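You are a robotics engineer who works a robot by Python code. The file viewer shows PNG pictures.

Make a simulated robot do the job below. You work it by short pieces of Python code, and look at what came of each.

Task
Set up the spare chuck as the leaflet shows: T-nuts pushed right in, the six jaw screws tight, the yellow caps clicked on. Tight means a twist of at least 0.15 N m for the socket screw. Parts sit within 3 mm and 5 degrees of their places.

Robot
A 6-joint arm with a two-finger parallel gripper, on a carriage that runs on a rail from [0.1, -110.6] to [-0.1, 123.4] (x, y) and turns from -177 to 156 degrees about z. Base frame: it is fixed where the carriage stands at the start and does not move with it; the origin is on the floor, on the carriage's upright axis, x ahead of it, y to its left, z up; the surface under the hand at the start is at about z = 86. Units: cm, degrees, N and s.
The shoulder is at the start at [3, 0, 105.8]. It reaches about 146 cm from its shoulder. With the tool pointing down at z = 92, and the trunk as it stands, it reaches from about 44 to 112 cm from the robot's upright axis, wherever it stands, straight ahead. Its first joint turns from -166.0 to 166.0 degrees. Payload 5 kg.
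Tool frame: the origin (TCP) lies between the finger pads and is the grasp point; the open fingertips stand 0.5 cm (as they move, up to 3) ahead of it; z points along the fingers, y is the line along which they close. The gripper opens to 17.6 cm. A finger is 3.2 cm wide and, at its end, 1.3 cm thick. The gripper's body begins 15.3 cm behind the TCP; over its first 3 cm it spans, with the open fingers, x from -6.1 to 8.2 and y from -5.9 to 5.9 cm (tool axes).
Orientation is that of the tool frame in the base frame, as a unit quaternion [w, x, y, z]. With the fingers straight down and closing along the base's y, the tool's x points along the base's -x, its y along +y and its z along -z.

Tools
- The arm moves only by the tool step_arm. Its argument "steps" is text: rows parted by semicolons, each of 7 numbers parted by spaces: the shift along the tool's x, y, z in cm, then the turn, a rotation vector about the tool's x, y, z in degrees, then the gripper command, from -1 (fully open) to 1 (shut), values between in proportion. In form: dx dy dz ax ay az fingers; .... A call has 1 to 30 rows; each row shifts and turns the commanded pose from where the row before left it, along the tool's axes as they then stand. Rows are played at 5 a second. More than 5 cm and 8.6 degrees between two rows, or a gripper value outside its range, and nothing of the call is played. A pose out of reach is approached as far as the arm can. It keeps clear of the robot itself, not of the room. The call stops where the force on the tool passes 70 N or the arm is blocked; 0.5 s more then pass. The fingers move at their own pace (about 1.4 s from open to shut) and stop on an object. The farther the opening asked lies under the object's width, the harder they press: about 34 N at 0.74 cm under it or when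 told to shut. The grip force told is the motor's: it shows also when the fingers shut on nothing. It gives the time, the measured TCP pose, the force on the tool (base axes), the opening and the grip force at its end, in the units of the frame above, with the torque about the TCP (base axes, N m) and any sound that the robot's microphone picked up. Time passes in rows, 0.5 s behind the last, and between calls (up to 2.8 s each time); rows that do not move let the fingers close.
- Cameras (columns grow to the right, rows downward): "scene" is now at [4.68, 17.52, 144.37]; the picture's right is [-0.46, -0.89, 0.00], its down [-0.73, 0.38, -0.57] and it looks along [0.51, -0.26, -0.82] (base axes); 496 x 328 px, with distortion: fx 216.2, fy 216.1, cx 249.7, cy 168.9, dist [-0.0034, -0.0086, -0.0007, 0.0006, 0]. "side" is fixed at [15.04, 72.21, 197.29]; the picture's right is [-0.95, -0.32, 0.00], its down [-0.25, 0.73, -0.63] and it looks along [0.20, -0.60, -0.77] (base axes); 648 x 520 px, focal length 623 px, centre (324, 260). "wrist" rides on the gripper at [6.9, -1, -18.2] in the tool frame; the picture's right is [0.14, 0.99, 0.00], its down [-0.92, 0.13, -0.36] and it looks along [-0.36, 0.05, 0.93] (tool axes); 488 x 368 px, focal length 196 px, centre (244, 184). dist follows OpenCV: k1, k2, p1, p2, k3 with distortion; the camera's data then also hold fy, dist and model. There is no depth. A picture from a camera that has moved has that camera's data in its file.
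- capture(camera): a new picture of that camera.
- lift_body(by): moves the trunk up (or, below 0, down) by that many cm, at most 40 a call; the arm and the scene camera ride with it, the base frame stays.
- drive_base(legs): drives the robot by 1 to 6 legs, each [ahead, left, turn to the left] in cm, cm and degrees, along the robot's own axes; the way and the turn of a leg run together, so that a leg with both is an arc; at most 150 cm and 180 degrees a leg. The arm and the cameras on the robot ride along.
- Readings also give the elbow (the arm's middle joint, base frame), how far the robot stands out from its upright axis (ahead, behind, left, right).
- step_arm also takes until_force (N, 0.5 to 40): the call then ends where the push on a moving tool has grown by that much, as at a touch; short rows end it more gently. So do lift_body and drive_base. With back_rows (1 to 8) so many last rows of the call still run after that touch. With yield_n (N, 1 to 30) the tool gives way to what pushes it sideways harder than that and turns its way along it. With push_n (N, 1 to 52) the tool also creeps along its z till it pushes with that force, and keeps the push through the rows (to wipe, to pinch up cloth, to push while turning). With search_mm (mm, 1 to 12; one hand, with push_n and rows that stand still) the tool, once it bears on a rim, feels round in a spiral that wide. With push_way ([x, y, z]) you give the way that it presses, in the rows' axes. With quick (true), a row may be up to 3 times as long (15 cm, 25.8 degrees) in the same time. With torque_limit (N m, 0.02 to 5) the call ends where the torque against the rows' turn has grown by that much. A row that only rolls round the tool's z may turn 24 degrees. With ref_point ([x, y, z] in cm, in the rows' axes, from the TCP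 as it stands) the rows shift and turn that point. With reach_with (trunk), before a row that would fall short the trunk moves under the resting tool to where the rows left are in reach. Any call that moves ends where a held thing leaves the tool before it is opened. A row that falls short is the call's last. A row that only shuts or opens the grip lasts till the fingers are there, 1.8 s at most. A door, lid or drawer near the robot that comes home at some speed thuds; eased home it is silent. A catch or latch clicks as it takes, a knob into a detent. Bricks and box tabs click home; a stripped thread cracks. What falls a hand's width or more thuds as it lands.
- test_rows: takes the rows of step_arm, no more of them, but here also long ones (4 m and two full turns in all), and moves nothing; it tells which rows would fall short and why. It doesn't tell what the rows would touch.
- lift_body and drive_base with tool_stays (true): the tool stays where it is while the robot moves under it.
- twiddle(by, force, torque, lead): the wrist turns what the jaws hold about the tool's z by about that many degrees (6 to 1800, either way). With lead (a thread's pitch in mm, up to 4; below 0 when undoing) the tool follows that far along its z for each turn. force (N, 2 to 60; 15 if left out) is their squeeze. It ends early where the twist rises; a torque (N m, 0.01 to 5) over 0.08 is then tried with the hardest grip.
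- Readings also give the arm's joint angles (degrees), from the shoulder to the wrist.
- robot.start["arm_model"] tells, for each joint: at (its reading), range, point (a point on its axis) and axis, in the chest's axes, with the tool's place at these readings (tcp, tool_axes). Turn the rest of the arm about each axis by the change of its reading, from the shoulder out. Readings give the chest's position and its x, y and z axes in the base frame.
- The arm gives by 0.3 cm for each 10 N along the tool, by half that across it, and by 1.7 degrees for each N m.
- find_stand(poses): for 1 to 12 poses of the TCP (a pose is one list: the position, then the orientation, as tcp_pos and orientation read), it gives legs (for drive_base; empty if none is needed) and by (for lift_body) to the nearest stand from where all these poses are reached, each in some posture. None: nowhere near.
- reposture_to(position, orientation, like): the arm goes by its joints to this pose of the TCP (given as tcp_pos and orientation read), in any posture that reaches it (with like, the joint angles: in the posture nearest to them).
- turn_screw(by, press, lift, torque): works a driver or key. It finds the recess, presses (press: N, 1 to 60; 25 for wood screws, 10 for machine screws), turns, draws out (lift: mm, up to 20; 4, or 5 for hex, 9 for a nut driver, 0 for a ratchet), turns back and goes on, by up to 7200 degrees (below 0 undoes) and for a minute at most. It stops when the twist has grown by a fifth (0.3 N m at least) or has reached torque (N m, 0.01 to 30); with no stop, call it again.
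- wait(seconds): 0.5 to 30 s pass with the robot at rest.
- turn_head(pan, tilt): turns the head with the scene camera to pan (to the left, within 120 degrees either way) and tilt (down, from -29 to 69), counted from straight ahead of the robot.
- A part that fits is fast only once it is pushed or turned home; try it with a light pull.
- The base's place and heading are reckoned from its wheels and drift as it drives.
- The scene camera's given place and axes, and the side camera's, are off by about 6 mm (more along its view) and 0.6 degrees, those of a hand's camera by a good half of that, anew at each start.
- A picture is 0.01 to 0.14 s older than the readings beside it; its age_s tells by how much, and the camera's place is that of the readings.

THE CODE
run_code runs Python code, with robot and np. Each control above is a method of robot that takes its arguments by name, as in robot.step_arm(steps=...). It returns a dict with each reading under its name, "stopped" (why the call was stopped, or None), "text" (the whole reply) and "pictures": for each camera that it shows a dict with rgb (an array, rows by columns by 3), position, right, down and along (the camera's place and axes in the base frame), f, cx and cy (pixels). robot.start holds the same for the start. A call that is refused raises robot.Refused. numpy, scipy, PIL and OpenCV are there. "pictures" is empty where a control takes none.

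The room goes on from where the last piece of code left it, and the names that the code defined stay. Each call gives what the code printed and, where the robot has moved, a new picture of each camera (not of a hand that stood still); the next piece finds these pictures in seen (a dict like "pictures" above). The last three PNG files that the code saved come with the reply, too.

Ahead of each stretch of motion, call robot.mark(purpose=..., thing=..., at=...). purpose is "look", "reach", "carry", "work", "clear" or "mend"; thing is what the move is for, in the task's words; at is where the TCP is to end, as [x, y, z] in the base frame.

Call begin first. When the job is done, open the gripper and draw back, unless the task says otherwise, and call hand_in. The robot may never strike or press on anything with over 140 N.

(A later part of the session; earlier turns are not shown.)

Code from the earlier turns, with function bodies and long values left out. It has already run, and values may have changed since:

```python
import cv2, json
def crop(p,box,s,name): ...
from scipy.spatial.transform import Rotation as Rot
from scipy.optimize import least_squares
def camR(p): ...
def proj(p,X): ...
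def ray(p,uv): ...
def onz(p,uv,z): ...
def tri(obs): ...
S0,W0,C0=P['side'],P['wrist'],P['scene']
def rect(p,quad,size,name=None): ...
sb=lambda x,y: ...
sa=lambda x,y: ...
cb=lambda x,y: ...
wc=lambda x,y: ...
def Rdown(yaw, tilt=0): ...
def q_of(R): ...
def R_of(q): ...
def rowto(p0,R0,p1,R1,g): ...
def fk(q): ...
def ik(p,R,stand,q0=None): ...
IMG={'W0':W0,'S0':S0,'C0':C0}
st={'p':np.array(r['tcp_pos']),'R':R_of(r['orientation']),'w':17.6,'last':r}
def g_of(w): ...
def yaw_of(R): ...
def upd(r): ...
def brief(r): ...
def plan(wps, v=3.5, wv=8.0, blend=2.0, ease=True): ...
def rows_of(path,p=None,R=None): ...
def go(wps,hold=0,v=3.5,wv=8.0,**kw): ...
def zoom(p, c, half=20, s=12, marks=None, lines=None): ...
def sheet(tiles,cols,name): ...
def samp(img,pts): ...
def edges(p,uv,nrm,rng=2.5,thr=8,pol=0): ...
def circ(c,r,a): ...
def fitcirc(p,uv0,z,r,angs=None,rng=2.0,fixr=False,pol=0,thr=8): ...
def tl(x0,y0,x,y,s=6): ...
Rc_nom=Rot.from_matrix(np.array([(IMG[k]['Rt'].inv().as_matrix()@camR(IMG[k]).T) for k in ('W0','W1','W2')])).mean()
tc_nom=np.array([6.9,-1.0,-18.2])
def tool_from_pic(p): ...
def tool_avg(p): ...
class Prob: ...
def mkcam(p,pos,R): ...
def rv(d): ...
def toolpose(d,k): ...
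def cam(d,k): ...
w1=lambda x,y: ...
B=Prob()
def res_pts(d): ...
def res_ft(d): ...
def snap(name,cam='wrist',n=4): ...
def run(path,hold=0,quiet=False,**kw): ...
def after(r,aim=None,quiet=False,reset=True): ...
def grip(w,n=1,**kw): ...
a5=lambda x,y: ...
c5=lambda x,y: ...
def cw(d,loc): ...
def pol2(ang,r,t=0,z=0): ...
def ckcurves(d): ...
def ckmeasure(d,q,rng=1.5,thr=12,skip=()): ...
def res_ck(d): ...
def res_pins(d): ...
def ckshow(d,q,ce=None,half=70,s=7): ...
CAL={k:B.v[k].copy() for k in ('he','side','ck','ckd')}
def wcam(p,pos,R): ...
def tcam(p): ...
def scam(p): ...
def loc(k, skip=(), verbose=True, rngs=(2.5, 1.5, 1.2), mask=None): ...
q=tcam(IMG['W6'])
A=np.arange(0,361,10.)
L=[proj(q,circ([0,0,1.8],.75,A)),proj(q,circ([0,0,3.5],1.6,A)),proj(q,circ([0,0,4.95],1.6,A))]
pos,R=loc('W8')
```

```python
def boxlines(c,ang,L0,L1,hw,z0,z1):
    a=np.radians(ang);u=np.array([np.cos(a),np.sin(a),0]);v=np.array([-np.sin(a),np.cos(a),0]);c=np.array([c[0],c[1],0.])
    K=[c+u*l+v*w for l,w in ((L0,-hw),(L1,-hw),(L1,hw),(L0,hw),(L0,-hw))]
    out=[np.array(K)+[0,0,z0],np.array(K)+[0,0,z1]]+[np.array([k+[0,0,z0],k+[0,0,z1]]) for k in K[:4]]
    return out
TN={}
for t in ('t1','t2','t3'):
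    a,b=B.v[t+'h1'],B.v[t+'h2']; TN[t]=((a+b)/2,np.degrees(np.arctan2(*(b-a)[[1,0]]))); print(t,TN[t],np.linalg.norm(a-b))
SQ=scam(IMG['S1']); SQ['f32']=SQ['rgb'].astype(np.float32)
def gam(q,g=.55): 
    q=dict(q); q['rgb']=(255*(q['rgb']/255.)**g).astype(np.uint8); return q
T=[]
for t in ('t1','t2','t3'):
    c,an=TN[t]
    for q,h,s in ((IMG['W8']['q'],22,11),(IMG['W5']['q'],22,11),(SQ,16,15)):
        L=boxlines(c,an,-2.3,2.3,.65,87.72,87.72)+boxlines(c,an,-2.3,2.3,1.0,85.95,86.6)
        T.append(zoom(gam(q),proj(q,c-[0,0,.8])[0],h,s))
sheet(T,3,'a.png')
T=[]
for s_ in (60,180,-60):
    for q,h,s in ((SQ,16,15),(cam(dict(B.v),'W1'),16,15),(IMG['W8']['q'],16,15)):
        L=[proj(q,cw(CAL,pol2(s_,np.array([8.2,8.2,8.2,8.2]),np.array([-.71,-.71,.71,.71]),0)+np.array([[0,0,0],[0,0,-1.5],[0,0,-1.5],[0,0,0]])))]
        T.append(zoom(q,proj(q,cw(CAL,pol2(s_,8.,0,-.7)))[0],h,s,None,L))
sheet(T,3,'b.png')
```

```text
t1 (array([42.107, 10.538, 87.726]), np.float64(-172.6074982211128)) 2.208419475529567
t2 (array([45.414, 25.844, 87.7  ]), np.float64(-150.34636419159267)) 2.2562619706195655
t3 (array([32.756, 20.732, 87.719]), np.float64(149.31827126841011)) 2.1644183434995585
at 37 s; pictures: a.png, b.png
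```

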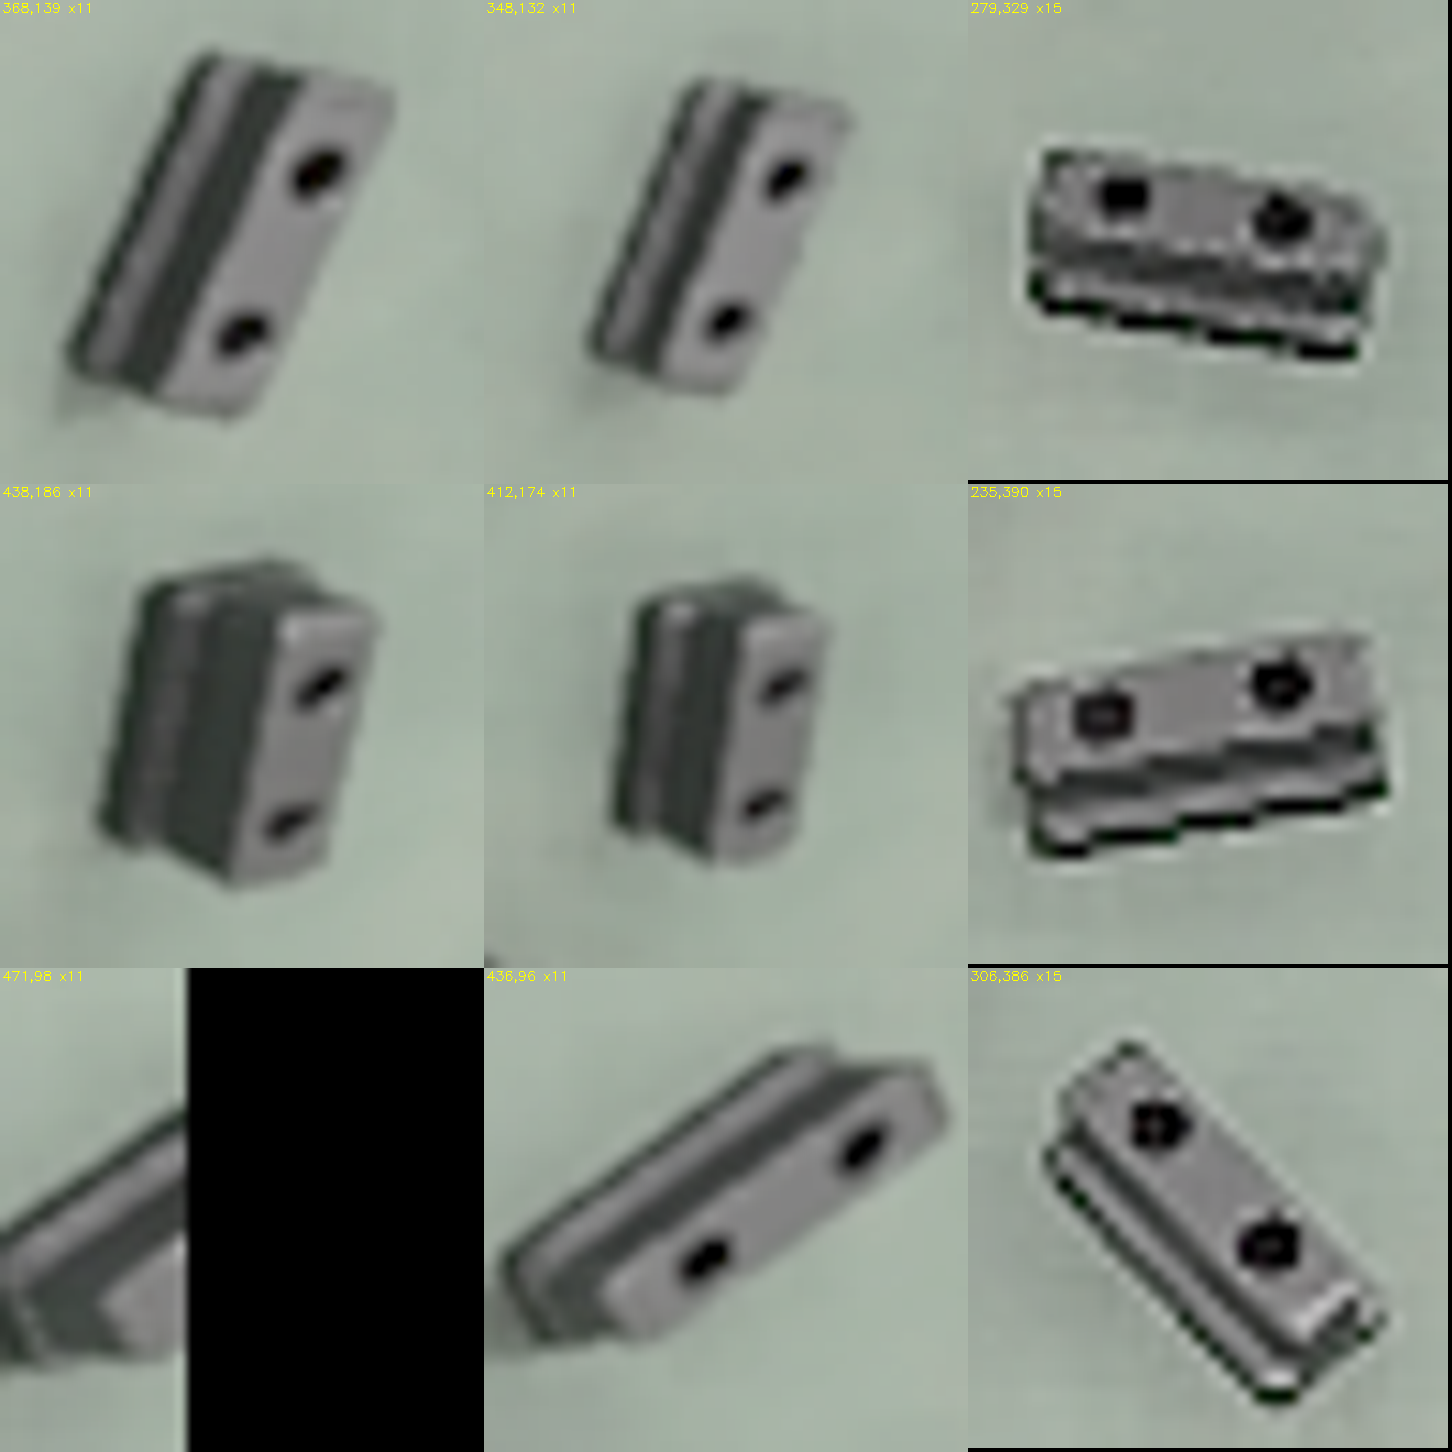

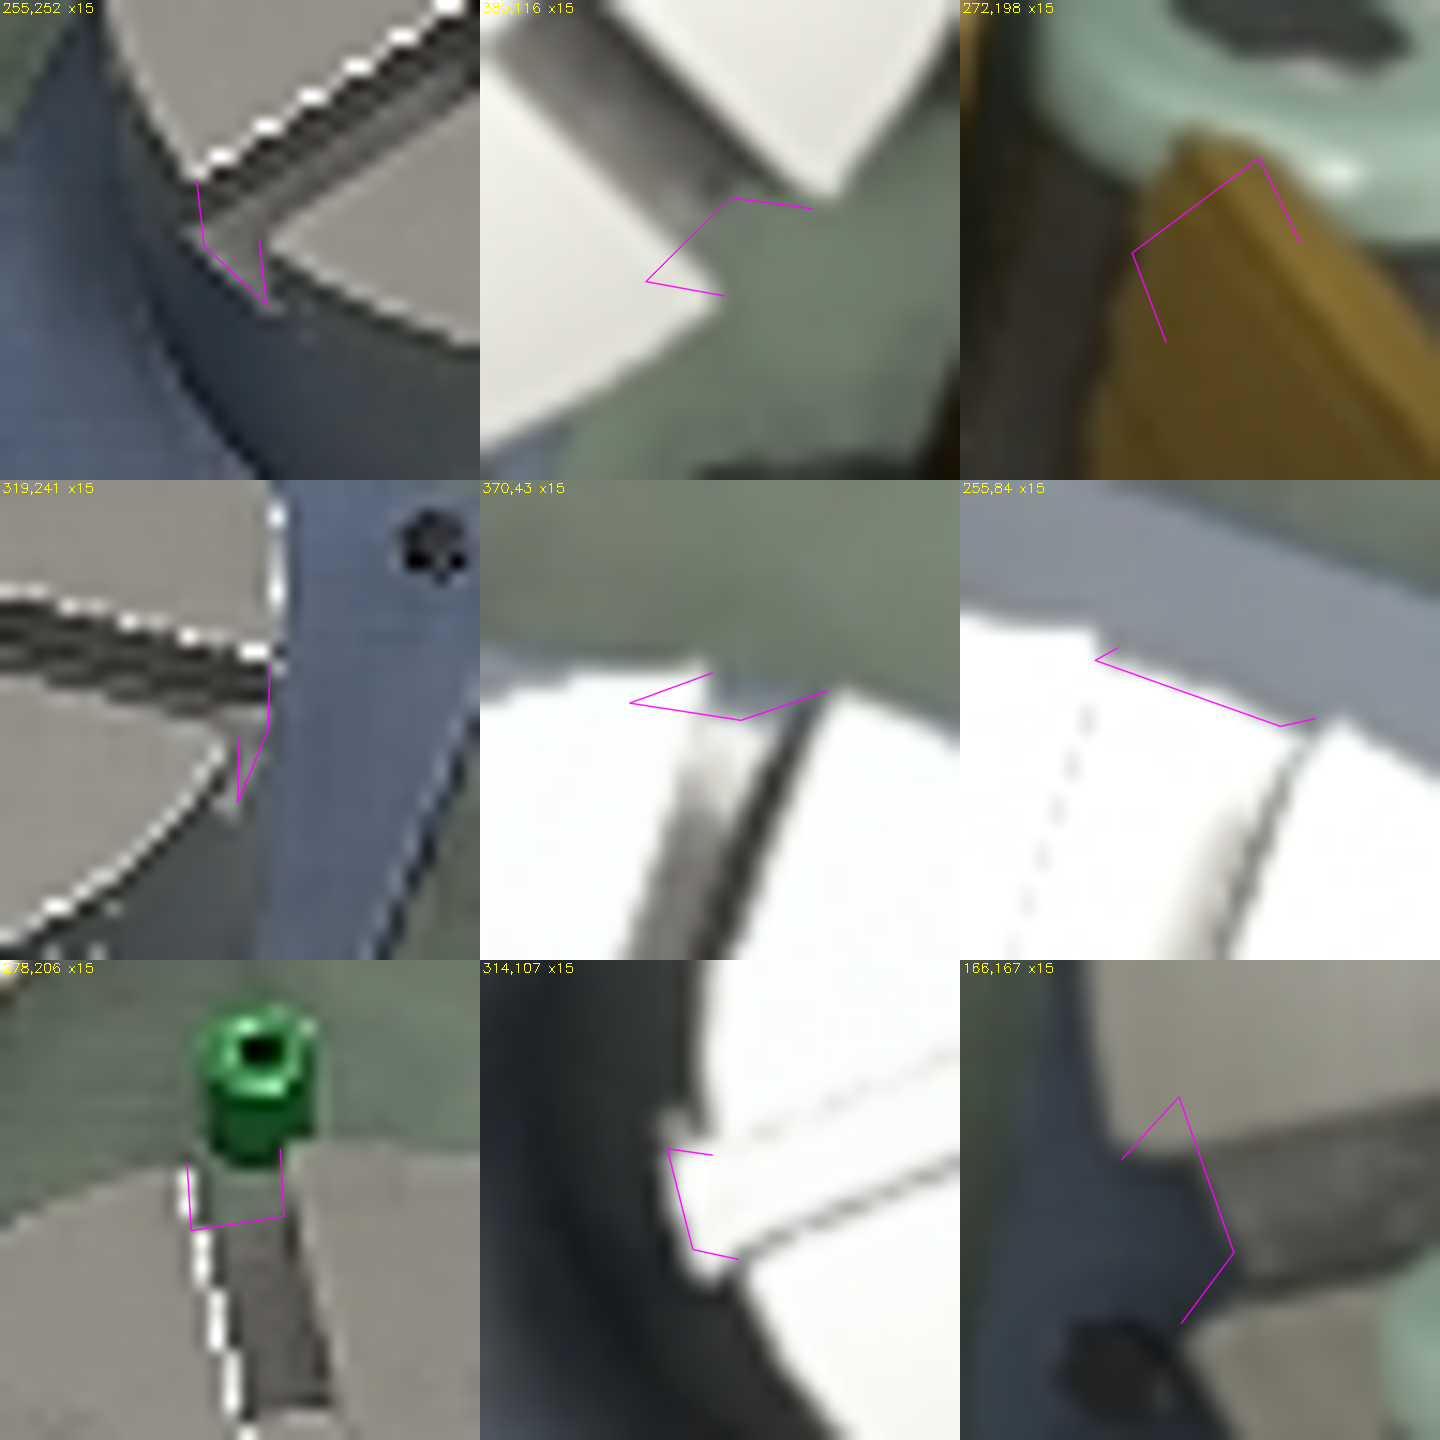

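```python
from scipy.spatial import ConvexHull
from scipy.ndimage import gaussian_filter
def prism(poly,z0,z1,gid,top=None):
    # convex CCW polygon (x,y) extruded; returns faces [(verts,gid)]
    poly=np.array(poly,float); n=len(poly); lo=np.c_[poly,np.full(n,z0)]; hi=np.c_[poly if top is None else top,np.full(n,z1)]
    F=[(np.array([lo[i],lo[(i+1)%n],hi[(i+1)%n],hi[i]]),'%s_s%d'%(gid,i if n<=10 else i*6//n)) for i in range(n)]
    return F+[(hi,gid+'_t'),(lo[::-1],gid+'_b')]
def octa(L0,L1,hw,cx,cy): return [(L0+cx,-hw),(L1-cx,-hw),(L1,-hw+cy),(L1,hw-cy),(L1-cx,hw),(L0+cx,hw),(L0,hw-cy),(L0,-hw+cy)]
def ngon(c,r,n=24): a=np.arange(n)*2*np.pi/n; return np.c_[c[0]+r*np.cos(a),c[1]+r*np.sin(a)]
def disc(c,r,z,gid,n=20): return [(np.c_[ngon(c,r,n),np.full(n,z)],gid)]
def place(F,c,ang,R=None):
    M=Rot.from_euler('z',ang,degrees=True).as_matrix() if R is None else R.as_matrix()
    return [(v@M.T+np.array(c),g) for v,g in F]
SS=8
def render(q,F,box,sig,groups=None):
    x0,y0,x1,y1=box; lab=np.zeros(((y1-y0)*SS,(x1-x0)*SS),np.uint8); gs=[] if groups is None else list(groups)
    for v,g in F:
        n=np.sum(np.cross(v,np.roll(v,-1,0)),0)
        if n@(q['position']-v.mean(0))<=0: continue
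        if g not in gs:
            if groups is not None: continue
            gs.append(g)
        uv=(proj(q,v)-[x0,y0])*SS-.5
        cv2.fillPoly(lab,[np.round(uv*16).astype(np.int32)],gs.index(g)+1,cv2.LINE_8,4)
    out=[]
    for i in range(len(gs)+1):
        m=cv2.GaussianBlur((lab==i).astype(np.float32),(0,0),sig*SS) if sig else (lab==i).astype(np.float32)
        out.append(cv2.resize(m,(x1-x0,y1-y0),interpolation=cv2.INTER_AREA))
    return np.stack(out,-1),gs
def synth(q,F,box,sig,groups=None,wt=None):
    M,gs=render(q,F,box,sig,groups); x0,y0,x1,y1=box; I=q['rgb'][y0:y1,x0:x1].astype(float).reshape(-1,3)
    yy,xx=np.mgrid[-1:1:(y1-y0)*1j,-1:1:(x1-x0)*1j]
    A=np.concatenate([M,M[...,:1]*np.stack([xx,yy,xx*yy,xx*xx,yy*yy],-1)],-1).reshape(len(I),-1)
    w=np.ones(len(I)) if wt is None else wt.ravel()
    pri=np.zeros((A.shape[1],3)); pri[:M.shape[-1]]=I.mean(0)
    C=np.linalg.solve((A*w[:,None]).T@A+.03*np.eye(A.shape[1]),(A*w[:,None]).T@I+.03*pri)
    return (A@C).reshape(y1-y0,x1-x0,3),I.reshape(y1-y0,x1-x0,3),gs,M
def boxof(q,F,m=3):
    uv=proj(q,np.concatenate([v for v,g in F])); H,W=q['rgb'].shape[:2]
    return (max(0,int(uv[:,0].min())-m),max(0,int(uv[:,1].min())-m),min(W,int(uv[:,0].max())+m+1),min(H,int(uv[:,1].max())+m+1))
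def absfit(views,model,x0,step,prior=None,iters=8,sig=.55,verbose=True):
    # views: list of (camera, key[, mask fn]); model(x,key)->faces
    x=np.array(x0,float); step=np.array(step,float)*np.ones(len(x)); x00=x.copy(); info=[]
    for v in views:
        q,k=v[:2]; F=model(x,k); b=boxof(q,F); _,_,gs,_=synth(q,F,b,sig)
        wt=np.ones((b[3]-b[1],b[2]-b[0])) if len(v)<3 else v[2](b)
        info.append((b,gs,wt))
    def res(x):
        o=[]
        for v,(b,gs,wt) in zip(views,info):
            S,I,_,_=synth(v[0],model(x,v[1]),b,sig if v[0]['f']<300 else .25,gs,wt); o.append(((S-I)*np.sqrt(wt)[...,None]).ravel()/12)
        return np.concatenate(o)
    ps=np.ones(len(x))*1e3 if prior is None else np.array(prior,float)
    cost=lambda r,x:np.sum(2*(np.sqrt(1+r*r)-1))+np.sum(((x-x00)/ps)**2)
    r=res(x); c=cost(r,x)
    for it in range(iters):
        J=np.stack([(res(x+np.eye(len(x))[i]*step[i])-res(x-np.eye(len(x))[i]*step[i]))/(2*step[i]) for i in range(len(x))],1)
        w=1/np.sqrt(1+r*r); H=(J*w[:,None]).T@J+np.diag(1/ps**2); g=J.T@(w*r)+(x-x00)/ps**2; dx=-np.linalg.solve(H,g); ok=False
        for t in (1.5,1,.5,.2):
            r2=res(x+t*dx); c2=cost(r2,x+t*dx)
            if c2<c: x,r,c,ok=x+t*dx,r2,c2,True; break
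        if not ok or np.all(np.abs(dx)<step*.1): break
    tiles=[]
    for v,(b,gs,wt) in zip(views,info):
        S,I,_,_=synth(v[0],model(x,v[1]),b,sig if v[0]['f']<300 else .25,gs,wt); s=max(2,int(300/max(I.shape[:2])))
        t=np.concatenate([I,S*(.5+.5*(wt[...,None]>0))],1); t=(255*(np.clip(t,0,255)/255)**.7).astype(np.uint8); tiles.append(cv2.resize(t,None,fx=s,fy=s,interpolation=cv2.INTER_CUBIC))
    if verbose: print('cost',round(c,1),'n',len(r),'it',it)
    return x,np.sqrt(np.diag(np.linalg.inv(H))),tiles
def nutfaces(s):
    L,a,b,hb,H,ch,rh=s
    F=prism(octa(-L,L,b,ch,ch),0,hb,'fl')+prism(octa(-L,L,a,ch,ch),hb,H-ch*.8,'st')[:-2]+prism(octa(-L,L,a,ch,ch),H-ch*.8,H,'tp',top=np.array(octa(-L+ch,L-ch,a-.001,ch*.3,ch*.3)))
    return F+disc((-1.1,0),rh,H+.001,'h')+disc((1.1,0),rh,H+.001,'h')
def nm(x,k):
    i=('t1','t2','t3').index(k); return place(nutfaces(x[:7]),[x[8+3*i],x[9+3*i],x[7]],x[10+3*i])
x0=[2.25,.66,1.05,.6,1.8,.15,.3,85.93]+[v for t in ('t1','t2','t3') for v in (*TN[t][0][:2],TN[t][1])]
V=[(IMG[k]['q'],t) for k in ('W5','W8') for t in ('t1','t2')]+[(IMG['W5']['q'],'t3')]+[(SQ,t) for t in TN]+[(cam(dict(B.v),'W1'),'t1')]
import time; t0=time.time()
x,sd,tiles=absfit(V,nm,x0,[.025]*8+[.025,.025,.7]*3,iters=8); print(x,sd,time.time()-t0); sheet(tiles,3,'a.png'); xn=x
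```

```text
cost 8288.3 n 30207 it 5
[   2.282    0.605    0.98     0.511    1.702    0.158    0.361   86.001   42.084   10.537 -172.282   45.426   25.851 -150.687   32.724   20.743  150.318] [0.003 0.002 0.003 0.005 0.005 0.004 0.003 0.005 0.002 0.002 0.055 0.003 0.002 0.067 0.002 0.002 0.07 ] 43.449069023132324
at 37 s; pictures: a.png
```

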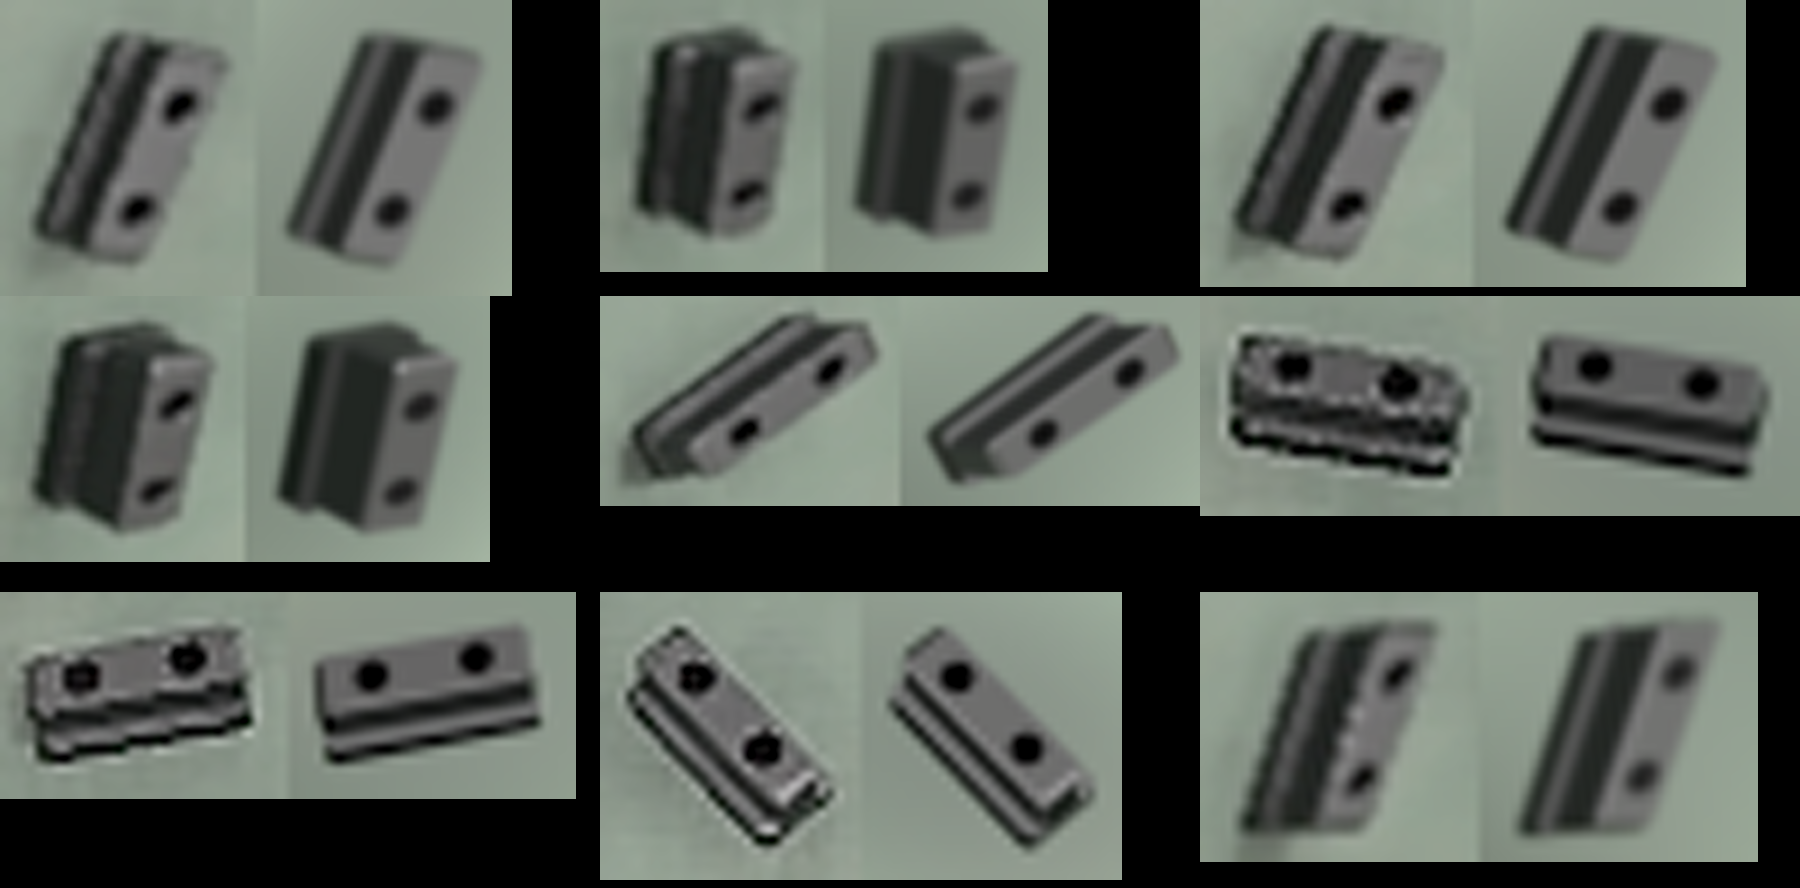

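```python
NUT=xn[:7].copy(); ZT=86.0
TN={t:(xn[8+3*i:10+3*i].copy(),xn[10+3*i]) for i,t in enumerate(('t1','t2','t3'))}
def jawfaces(s,camloc=None):
    # origin midway between the holes, +x toward the nose
    Lb,Ls,Ln,hw,H,Hn,cx_,cy_,rh=s
    body=prism([(-Lb,-hw),(Ls,-hw),(Ls,hw),(-Lb,hw)],0,H,'bd')+disc((-1.1,0),rh,H+.001,'h')+disc((1.1,0),rh,H+.001,'h')
    nose=prism([(Ls,-hw),(Ln-cx_,-hw),(Ln,-hw+cy_),(Ln,hw-cy_),(Ln-cx_,hw),(Ls,hw)],0,Hn,'ns')
    return body+nose if camloc is None or camloc[0]>Ls else nose+body
JW={'j1':[34.1,3.27,212.],'j2':[39.2,17.5,88.],'j3':[33.35,32.85,-92.]}
def jm(x,k):
    j,q=k; i=('j1','j2','j3').index(j); c=[x[9+3*i],x[10+3*i],ZT]; an=x[11+3*i]
    return place(jawfaces(x[:9],Rot.from_euler('z',-an,degrees=True).apply(q['position']-c)),c,an)
x0=[2.3,1.9,3.4,1.3,1.38,3.3,.5,.5,.35]+JW['j1']+JW['j2']+JW['j3']
V=[(IMG[k]['q'],(t,IMG[k]['q'])) for k in ('W5','W6') for t in ('j1','j2')]+[(SQ,(t,SQ)) for t in JW]
t0=time.time()
x,sd,tiles=absfit(V,jm,x0,[.03]*9+[.03,.03,.7]*3,iters=10); print(x,time.time()-t0); sheet(tiles,3,'a.png'); xj=x
```

```text
cost 26532.0 n 40689 it 8
[  2.675   1.98    3.562   1.318   1.335   3.43    0.447   0.514   0.39   34.062   3.271 211.509  39.253  17.493  83.605  33.322  32.865 -92.079] 53.30317139625549
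at 37 s; pictures: a.png
```

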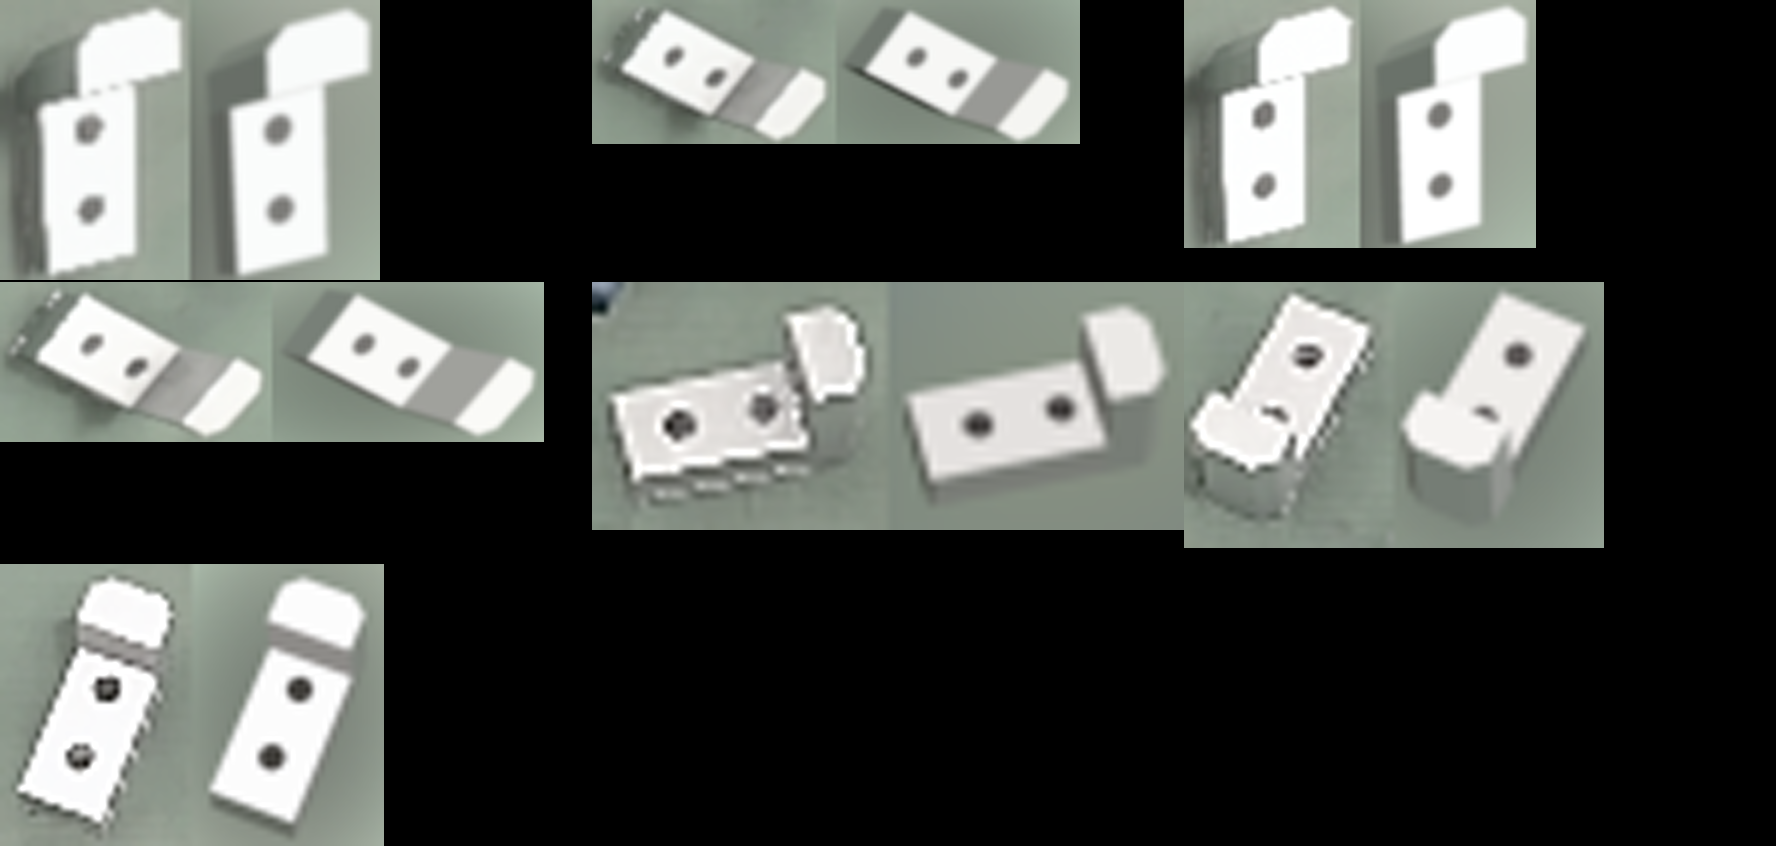

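```python
JAW=xj[:9].copy(); JW={j:(xj[9+3*i:11+3*i].copy(),xj[11+3*i]) for i,j in enumerate(('j1','j2','j3'))}
def u_(a): return np.array([np.cos(np.radians(a)),np.sin(np.radians(a)),0.])
def P3(xy,z): return np.array([xy[0],xy[1],z],float)
Z=np.array([0,0,1.])
robot.mark(purpose='clear',thing='centre bush',at=[48.1,-9.55,101])
r=run([(np.array([48.11,-9.55,96.65]),Rdown(10),1.5)]+[(np.array([48.11,-9.55,96.7]),Rdown(10),2.6)]*2,quiet=True)
c,an=TN['t3']; g=P3(c,0)-2.08*u_(an)
robot.mark(purpose='reach',thing='T-nut',at=[float(g[0]),float(g[1]),89.7])
r=go([((48.11,-9.55,100.5),None,2.6,2.0),((44,-1,101),Rdown(0),None),(P3(g,97)+[1,-2,0],Rdown(an-180),None),(P3(g,93.3),Rdown(an-180),2.5)])
snap('W9'); snap('S9','side')
def nutloc(k,t=None,x0=None,mask=None,show=True):
    # nut pose in base, using the picture's pose estimate
    p=IMG[k]; p['T']=p.get('T',tool_avg(p)); q=wcam(p,*p['T'])
    x,sd,tiles=absfit([(q,0)+((mask,) if mask else ())],lambda x,k:place(nutfaces(NUT),[x[0],x[1],ZT],x[2]),[*TN[t][0],TN[t][1]],[.03,.03,.7],iters=6,verbose=False)
    return x,tiles
x,tiles=nutloc('W9','t3'); print(x,TN['t3'],IMG['W9']['T'][0],st['p'])
sheet(tiles+[zoom(IMG['W9'],(246,160),40,8),zoom(IMG['S9'],(300,245),30,10)],3,'a.png')
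```

```text
t 41.2 p [34.63, 19.78, 93.37] yaw -29.80 z [0.001, 0.002, -1.0] F [-0.6, -0.3, -0.4] M [0.0, 0.0, 0.04] w 2.51 gf 0.0 stop None
   | joints allow a turn about the tool's z of: [70.0, -270.0]
   aim [34.53 19.71 93.3 ] err [0.1  0.07 0.07] [ 0.04 -0.09 -0.01] [ 0.11 -0.03 -0.11] [-0.07 -0.08 -0.11]
[ 32.706  20.764 150.132] (array([32.724, 20.743]), np.float64(150.3181713561121)) [34.601 19.703 93.331] [34.532 19.713 93.3  ]
at 41 s; pictures: scene, wrist, side, a.png
```

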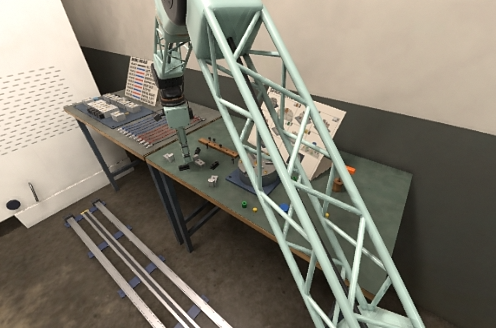

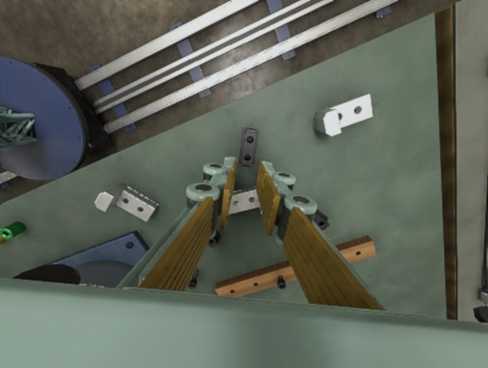

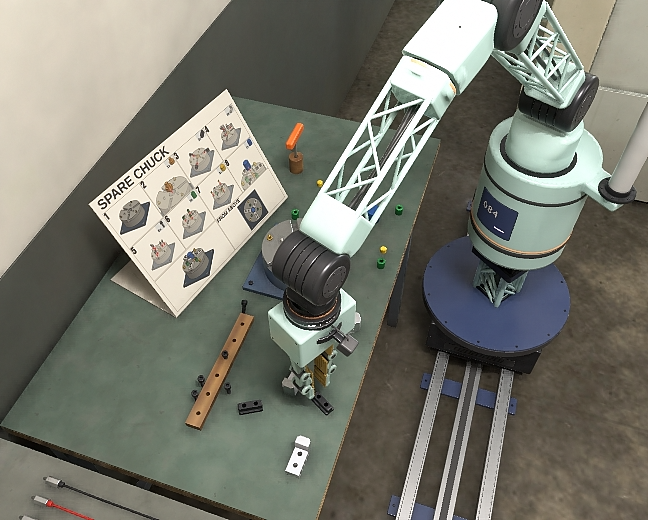

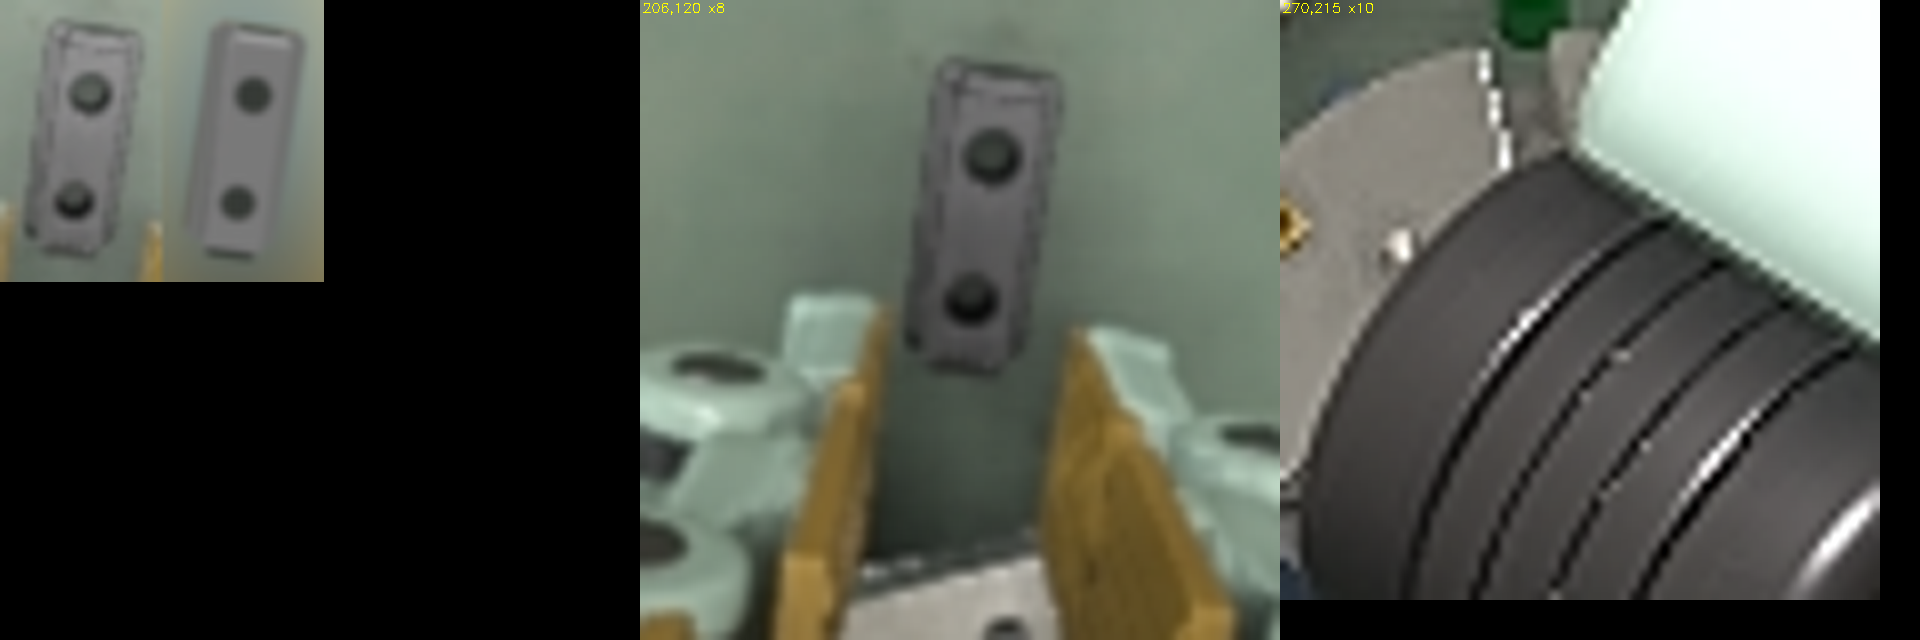

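```python
st['p'][:2]=IMG['W9']['T'][0][:2]
g=P3(x[:2],89.78)-2.08*u_(x[2])
r=go([(g,Rdown(x[2]-180),2.3)],v=1.3)
r=grip(0,2)
snap('W10')
CK=CAL['ck'][:3].copy()
def ckp(a,r,z,t=0): return P3(CK,z)+r*u_(a)+t*u_(a+90)
a=-60
robot.mark(purpose='carry',thing='T-nut',at=[float(v) for v in ckp(a,10,95.5)])
r=go([(P3(g,95),None,None,2.2),((38,10,101),None,None),((50,-15,101),Rdown(-60),None),(ckp(a,13.2,99.5),Rdown(a),None),(ckp(a,13.2,95.55),Rdown(a),None,1.8)])
snap('W11',n=6); pos,R=loc('W11',skip=('bore',)); snap('S11','side')
sheet([zoom(IMG['W10'],(246,160),40,8),zoom(IMG['W11'],(246,140),40,8),ckshow(CAL,IMG['W11']['q'],IMG['W11']['ce'],80,4),zoom(IMG['S11'],(300,225),40,8)],2,'a.png')
```

```text
t 42.4 p [34.38, 19.71, 89.68] yaw -29.80 z [0.0, 0.0, -1.0] F [0.4, 0.5, -0.8] M [0.01, 0.02, 0.02] w 2.32 gf 0.1 stop None
   | joints allow a turn about the tool's z of: [70.0, -270.0]
   aim [34.51 19.73 89.78] err [-0.13 -0.02 -0.1 ] [-0.07  0.04 -0.03] [0.   0.   0.07] [-0.04 -0.11  0.04]
t 43.4 p [34.38, 19.71, 89.68] yaw -29.80 z [0.0, 0.0, -1.0] F [0.6, 0.0, -0.3] M [-0.03, -0.04, -0.01] w 1.38 gf 33.8 stop None
   | mean force: [-0.12, -0.07, 0.24]
   | joints allow a turn about the tool's z of: [70.0, -270.0]
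   aim [34.51 19.73 89.78] err [-0.13 -0.02 -0.1 ] [-0.07  0.04 -0.02] [0.   0.   0.07] [-0.06 -0.12  0.04]
t 48.1 p [54.58, -21.04, 95.61] yaw -59.84 z [0.001, 0.002, -1.0] F [0.0, 0.5, -1.2] M [-0.04, -0.02, 0.0] w 1.38 gf 33.8 stop None
   | joints allow a turn about the tool's z of: [70.0, -270.0]
   aim [ 54.71 -20.98  95.55] err [-0.13 -0.06  0.06] [-0.04 -0.12  0.05] [ 0.1  -0.06  0.16] [ 0.07 -0.05  0.12]
W11 pose [ 54.835 -20.961  95.663] e [ 0.208  0.111  0.06   0.002 -0.     0.459] n 103 med 0.13 vs cmd [0.125 0.018 0.113] [ 0.089 -0.055  0.597]
at 48 s; pictures: scene, wrist, side, a.png
```

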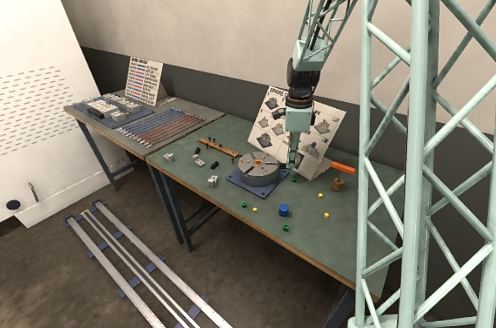

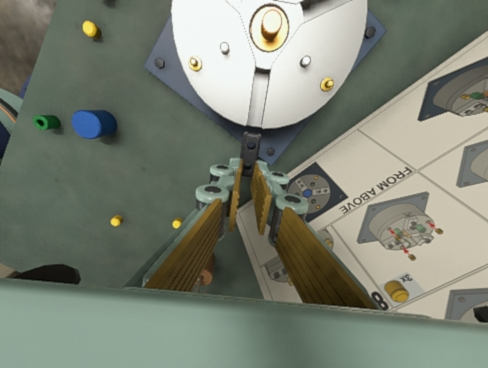

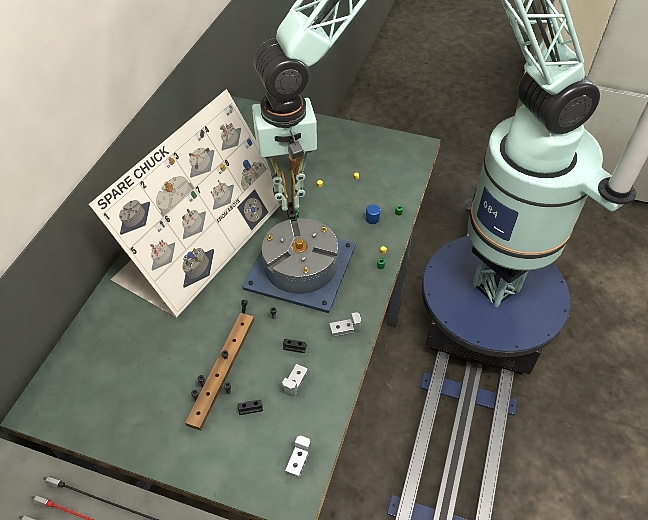

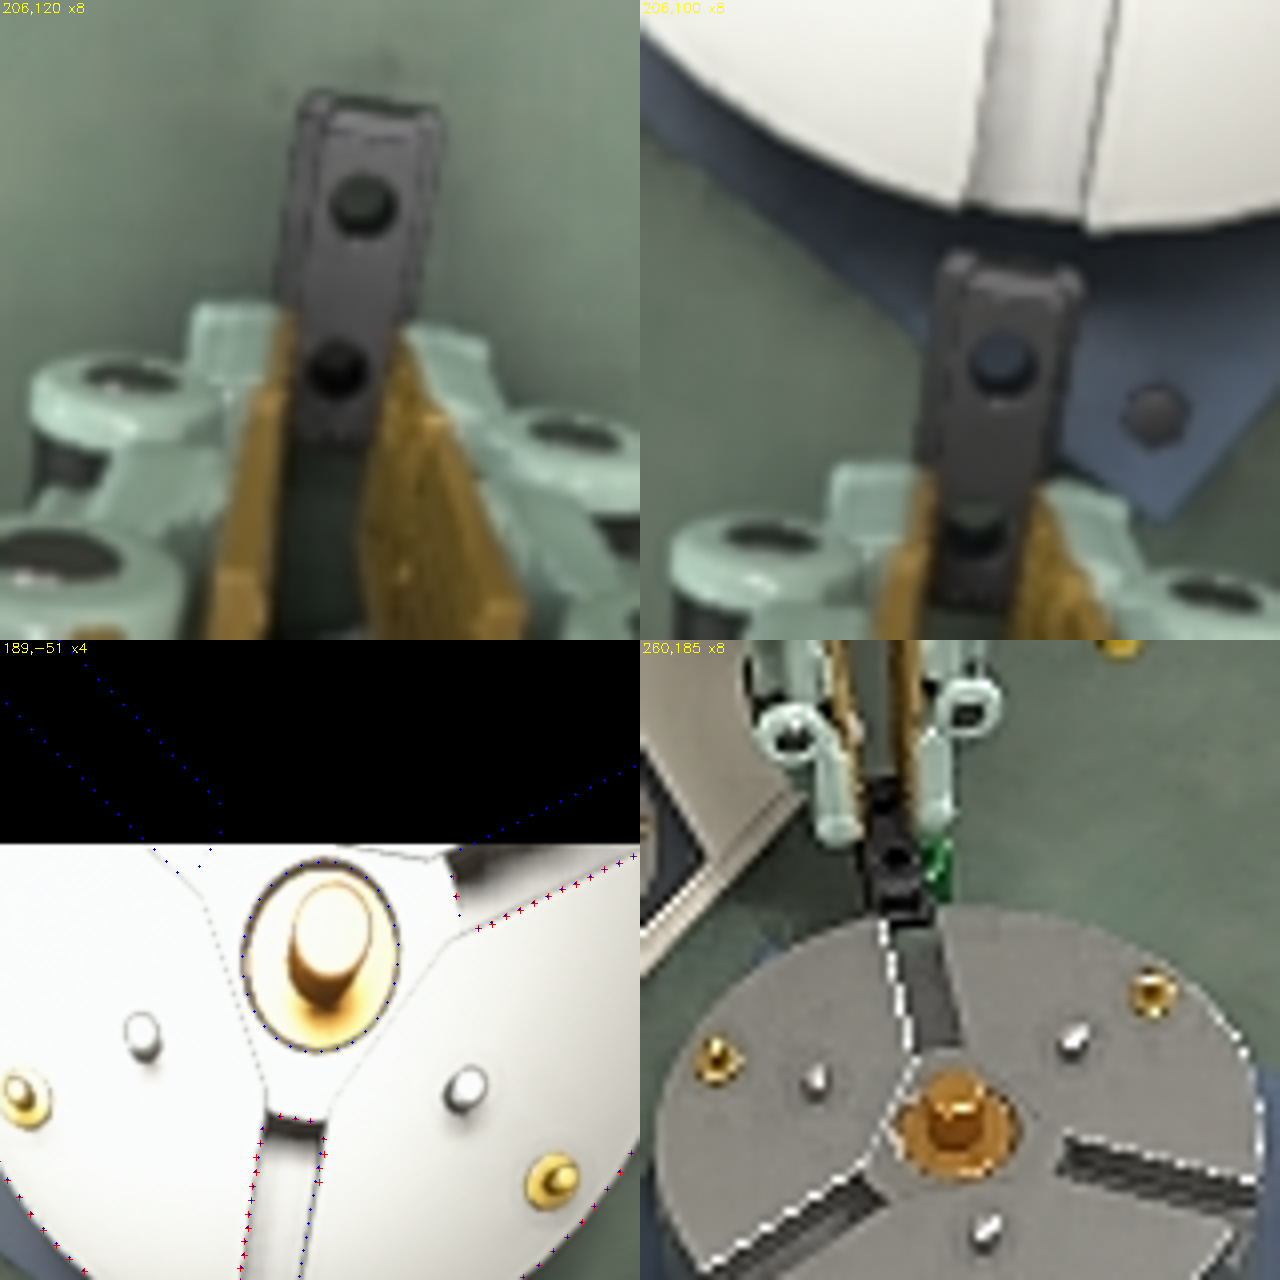

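```python
def ortho(q,o,ex,ey,xr,yr,s=100,g=.8):
    # picture of the plane through o: rows run along -ex (ex up), columns along ey
    xs=np.arange(xr[1],xr[0],-1/s)-.5/s; ys=np.arange(yr[0],yr[1],1/s)+.5/s
    X=np.array(o)+xs[:,None,None]*np.array(ex)+ys[None,:,None]*np.array(ey)
    uv=proj(q,X.reshape(-1,3)).reshape(len(xs),len(ys),2).astype(np.float32)-.5
    a=cv2.remap(q['rgb'],uv[...,0],uv[...,1],cv2.INTER_CUBIC); return (255*(a/255.)**g).astype(np.uint8),xs,ys
def grid(a,xs,ys,xl=(),yl=(),col=(255,0,0)):
    a=a.copy()
    for v in xl: i=int(np.argmin(abs(xs-v))); a[i,::3]=col; cv2.putText(a,'%.2f'%v,(2,i-2),0,.4,col,1)
    for v in yl: j=int(np.argmin(abs(ys-v))); a[::3,j]=col
    return a
q=tcam(IMG['W11'])
a1,xs,ys=ortho(q,[0,0,2.42],[1,0,0],[0,1,0],(0,15.5),(-2.5,2.5),90)
a2,_,_=ortho(q,[0,0,2.05],[1,0,0],[0,1,0],(0,15.5),(-2.5,2.5),90,.5)
a3,_,_=ortho(q,[0,0,3.92],[1,0,0],[0,1,0],(0,15.5),(-2.5,2.5),90)
sheet([grid(a1,xs,ys,(4.95,10.2,13.2),(-.75,0,.75)),grid(a2,xs,ys,(.98,3.18,4.36),(-.68,0,.68)),grid(a3,xs,ys,(4.95,10.2),(-.75,0,.75))],3,'a.png')
```

```text
at 48 s; pictures: a.png
```

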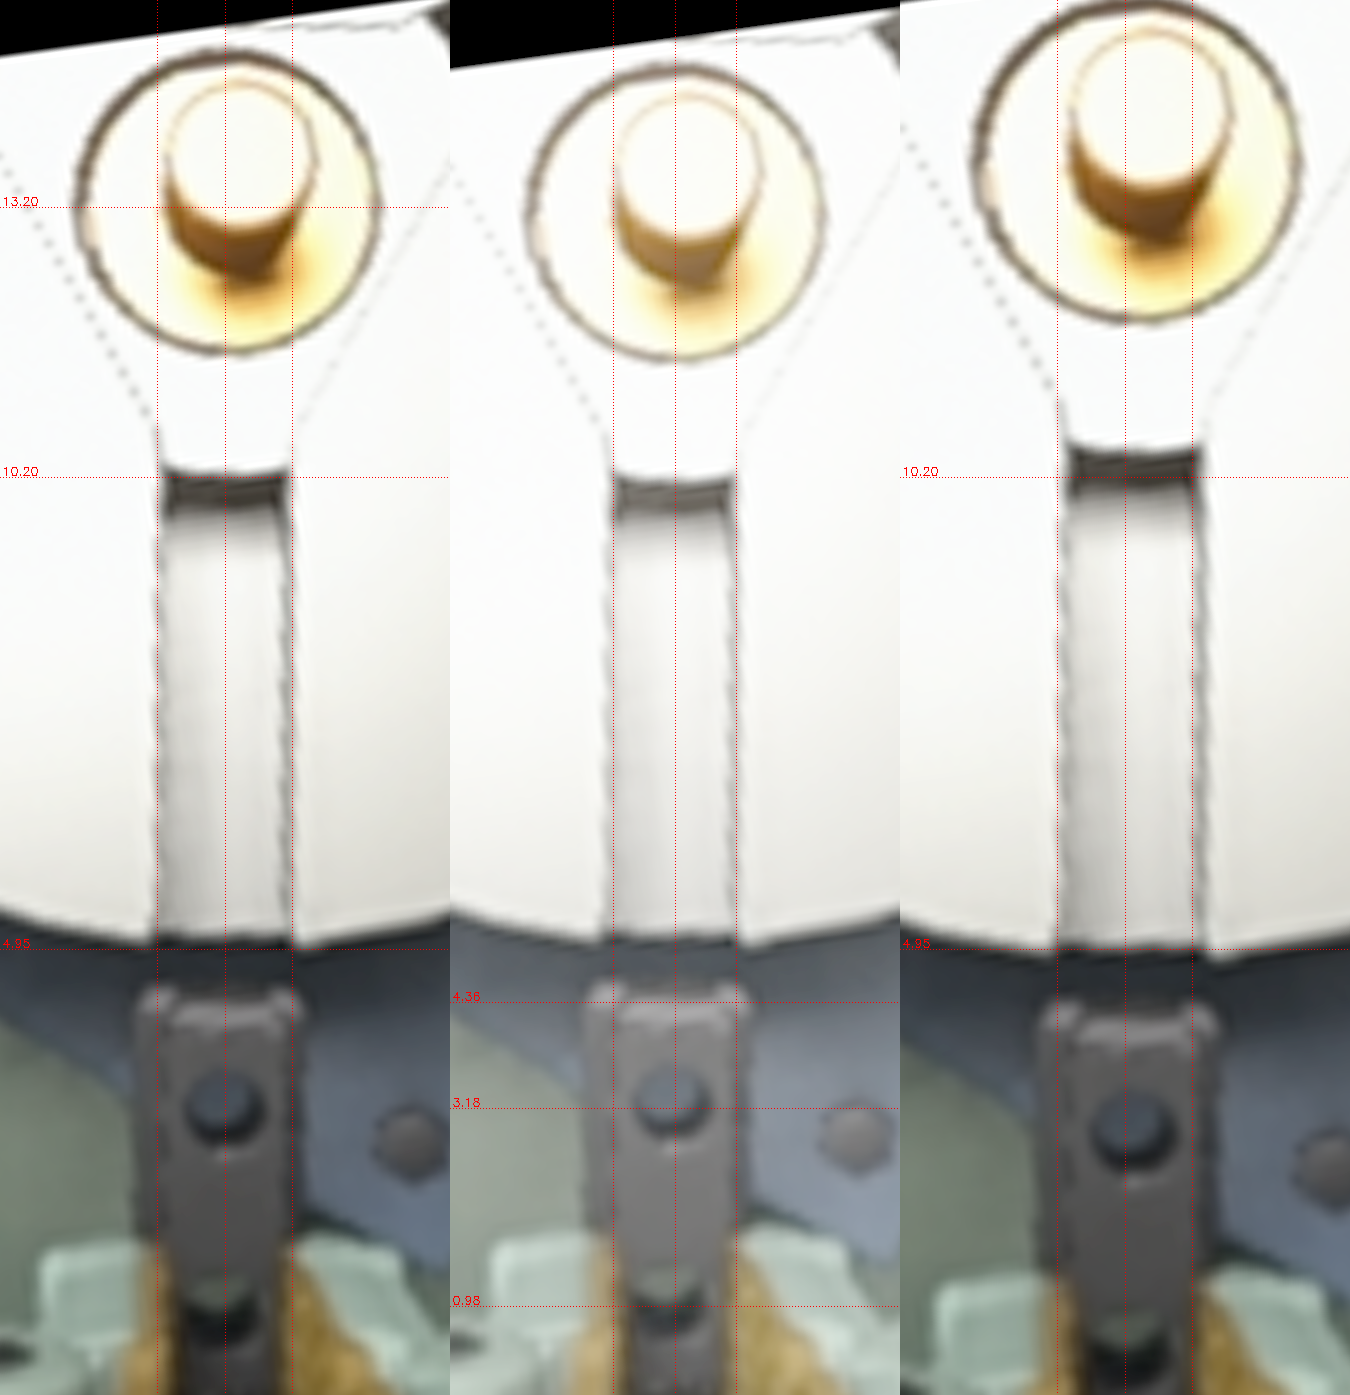

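```python
robot.mark(purpose='work',thing='T-nut',at=[float(v) for v in ckp(a,10,95.45)])
r=go([(ckp(a,12.85,95.43),None,None),(ckp(a,10.0,95.43),None,None)],v=.3,until_force=8,hold=2)
snap('W12'); q=tcam(IMG['W12'])
a1,xs,ys=ortho(q,[0,0,2.27],[1,0,0],[0,1,0],(-1,12.5),(-3.5,3.5),90)
sheet([grid(a1,xs,ys,(1.75,7,10),(-.75,0,.75)),zoom(snap('S12','side'),(300,225),30,12)],2,'a.png')
```

```text
t 51.2 p [53.08, -18.22, 95.43] yaw -59.84 z [-0.001, 0.003, -1.0] F [0.8, -0.9, 2.6] M [0.0, 0.02, -0.04] w 1.38 gf 33.2 stop None
   | mean force: [0.56, -1.13, 2.39]
   | joints allow a turn about the tool's z of: [70.0, -270.0]
   aim [ 53.11 -18.21  95.43] err [-0.03 -0.01  0.  ] [ 0.05 -0.06  0.13] [0.16 0.04 0.16] [0.1  0.08 0.12]
at 51 s; pictures: scene, wrist, side, a.png
```

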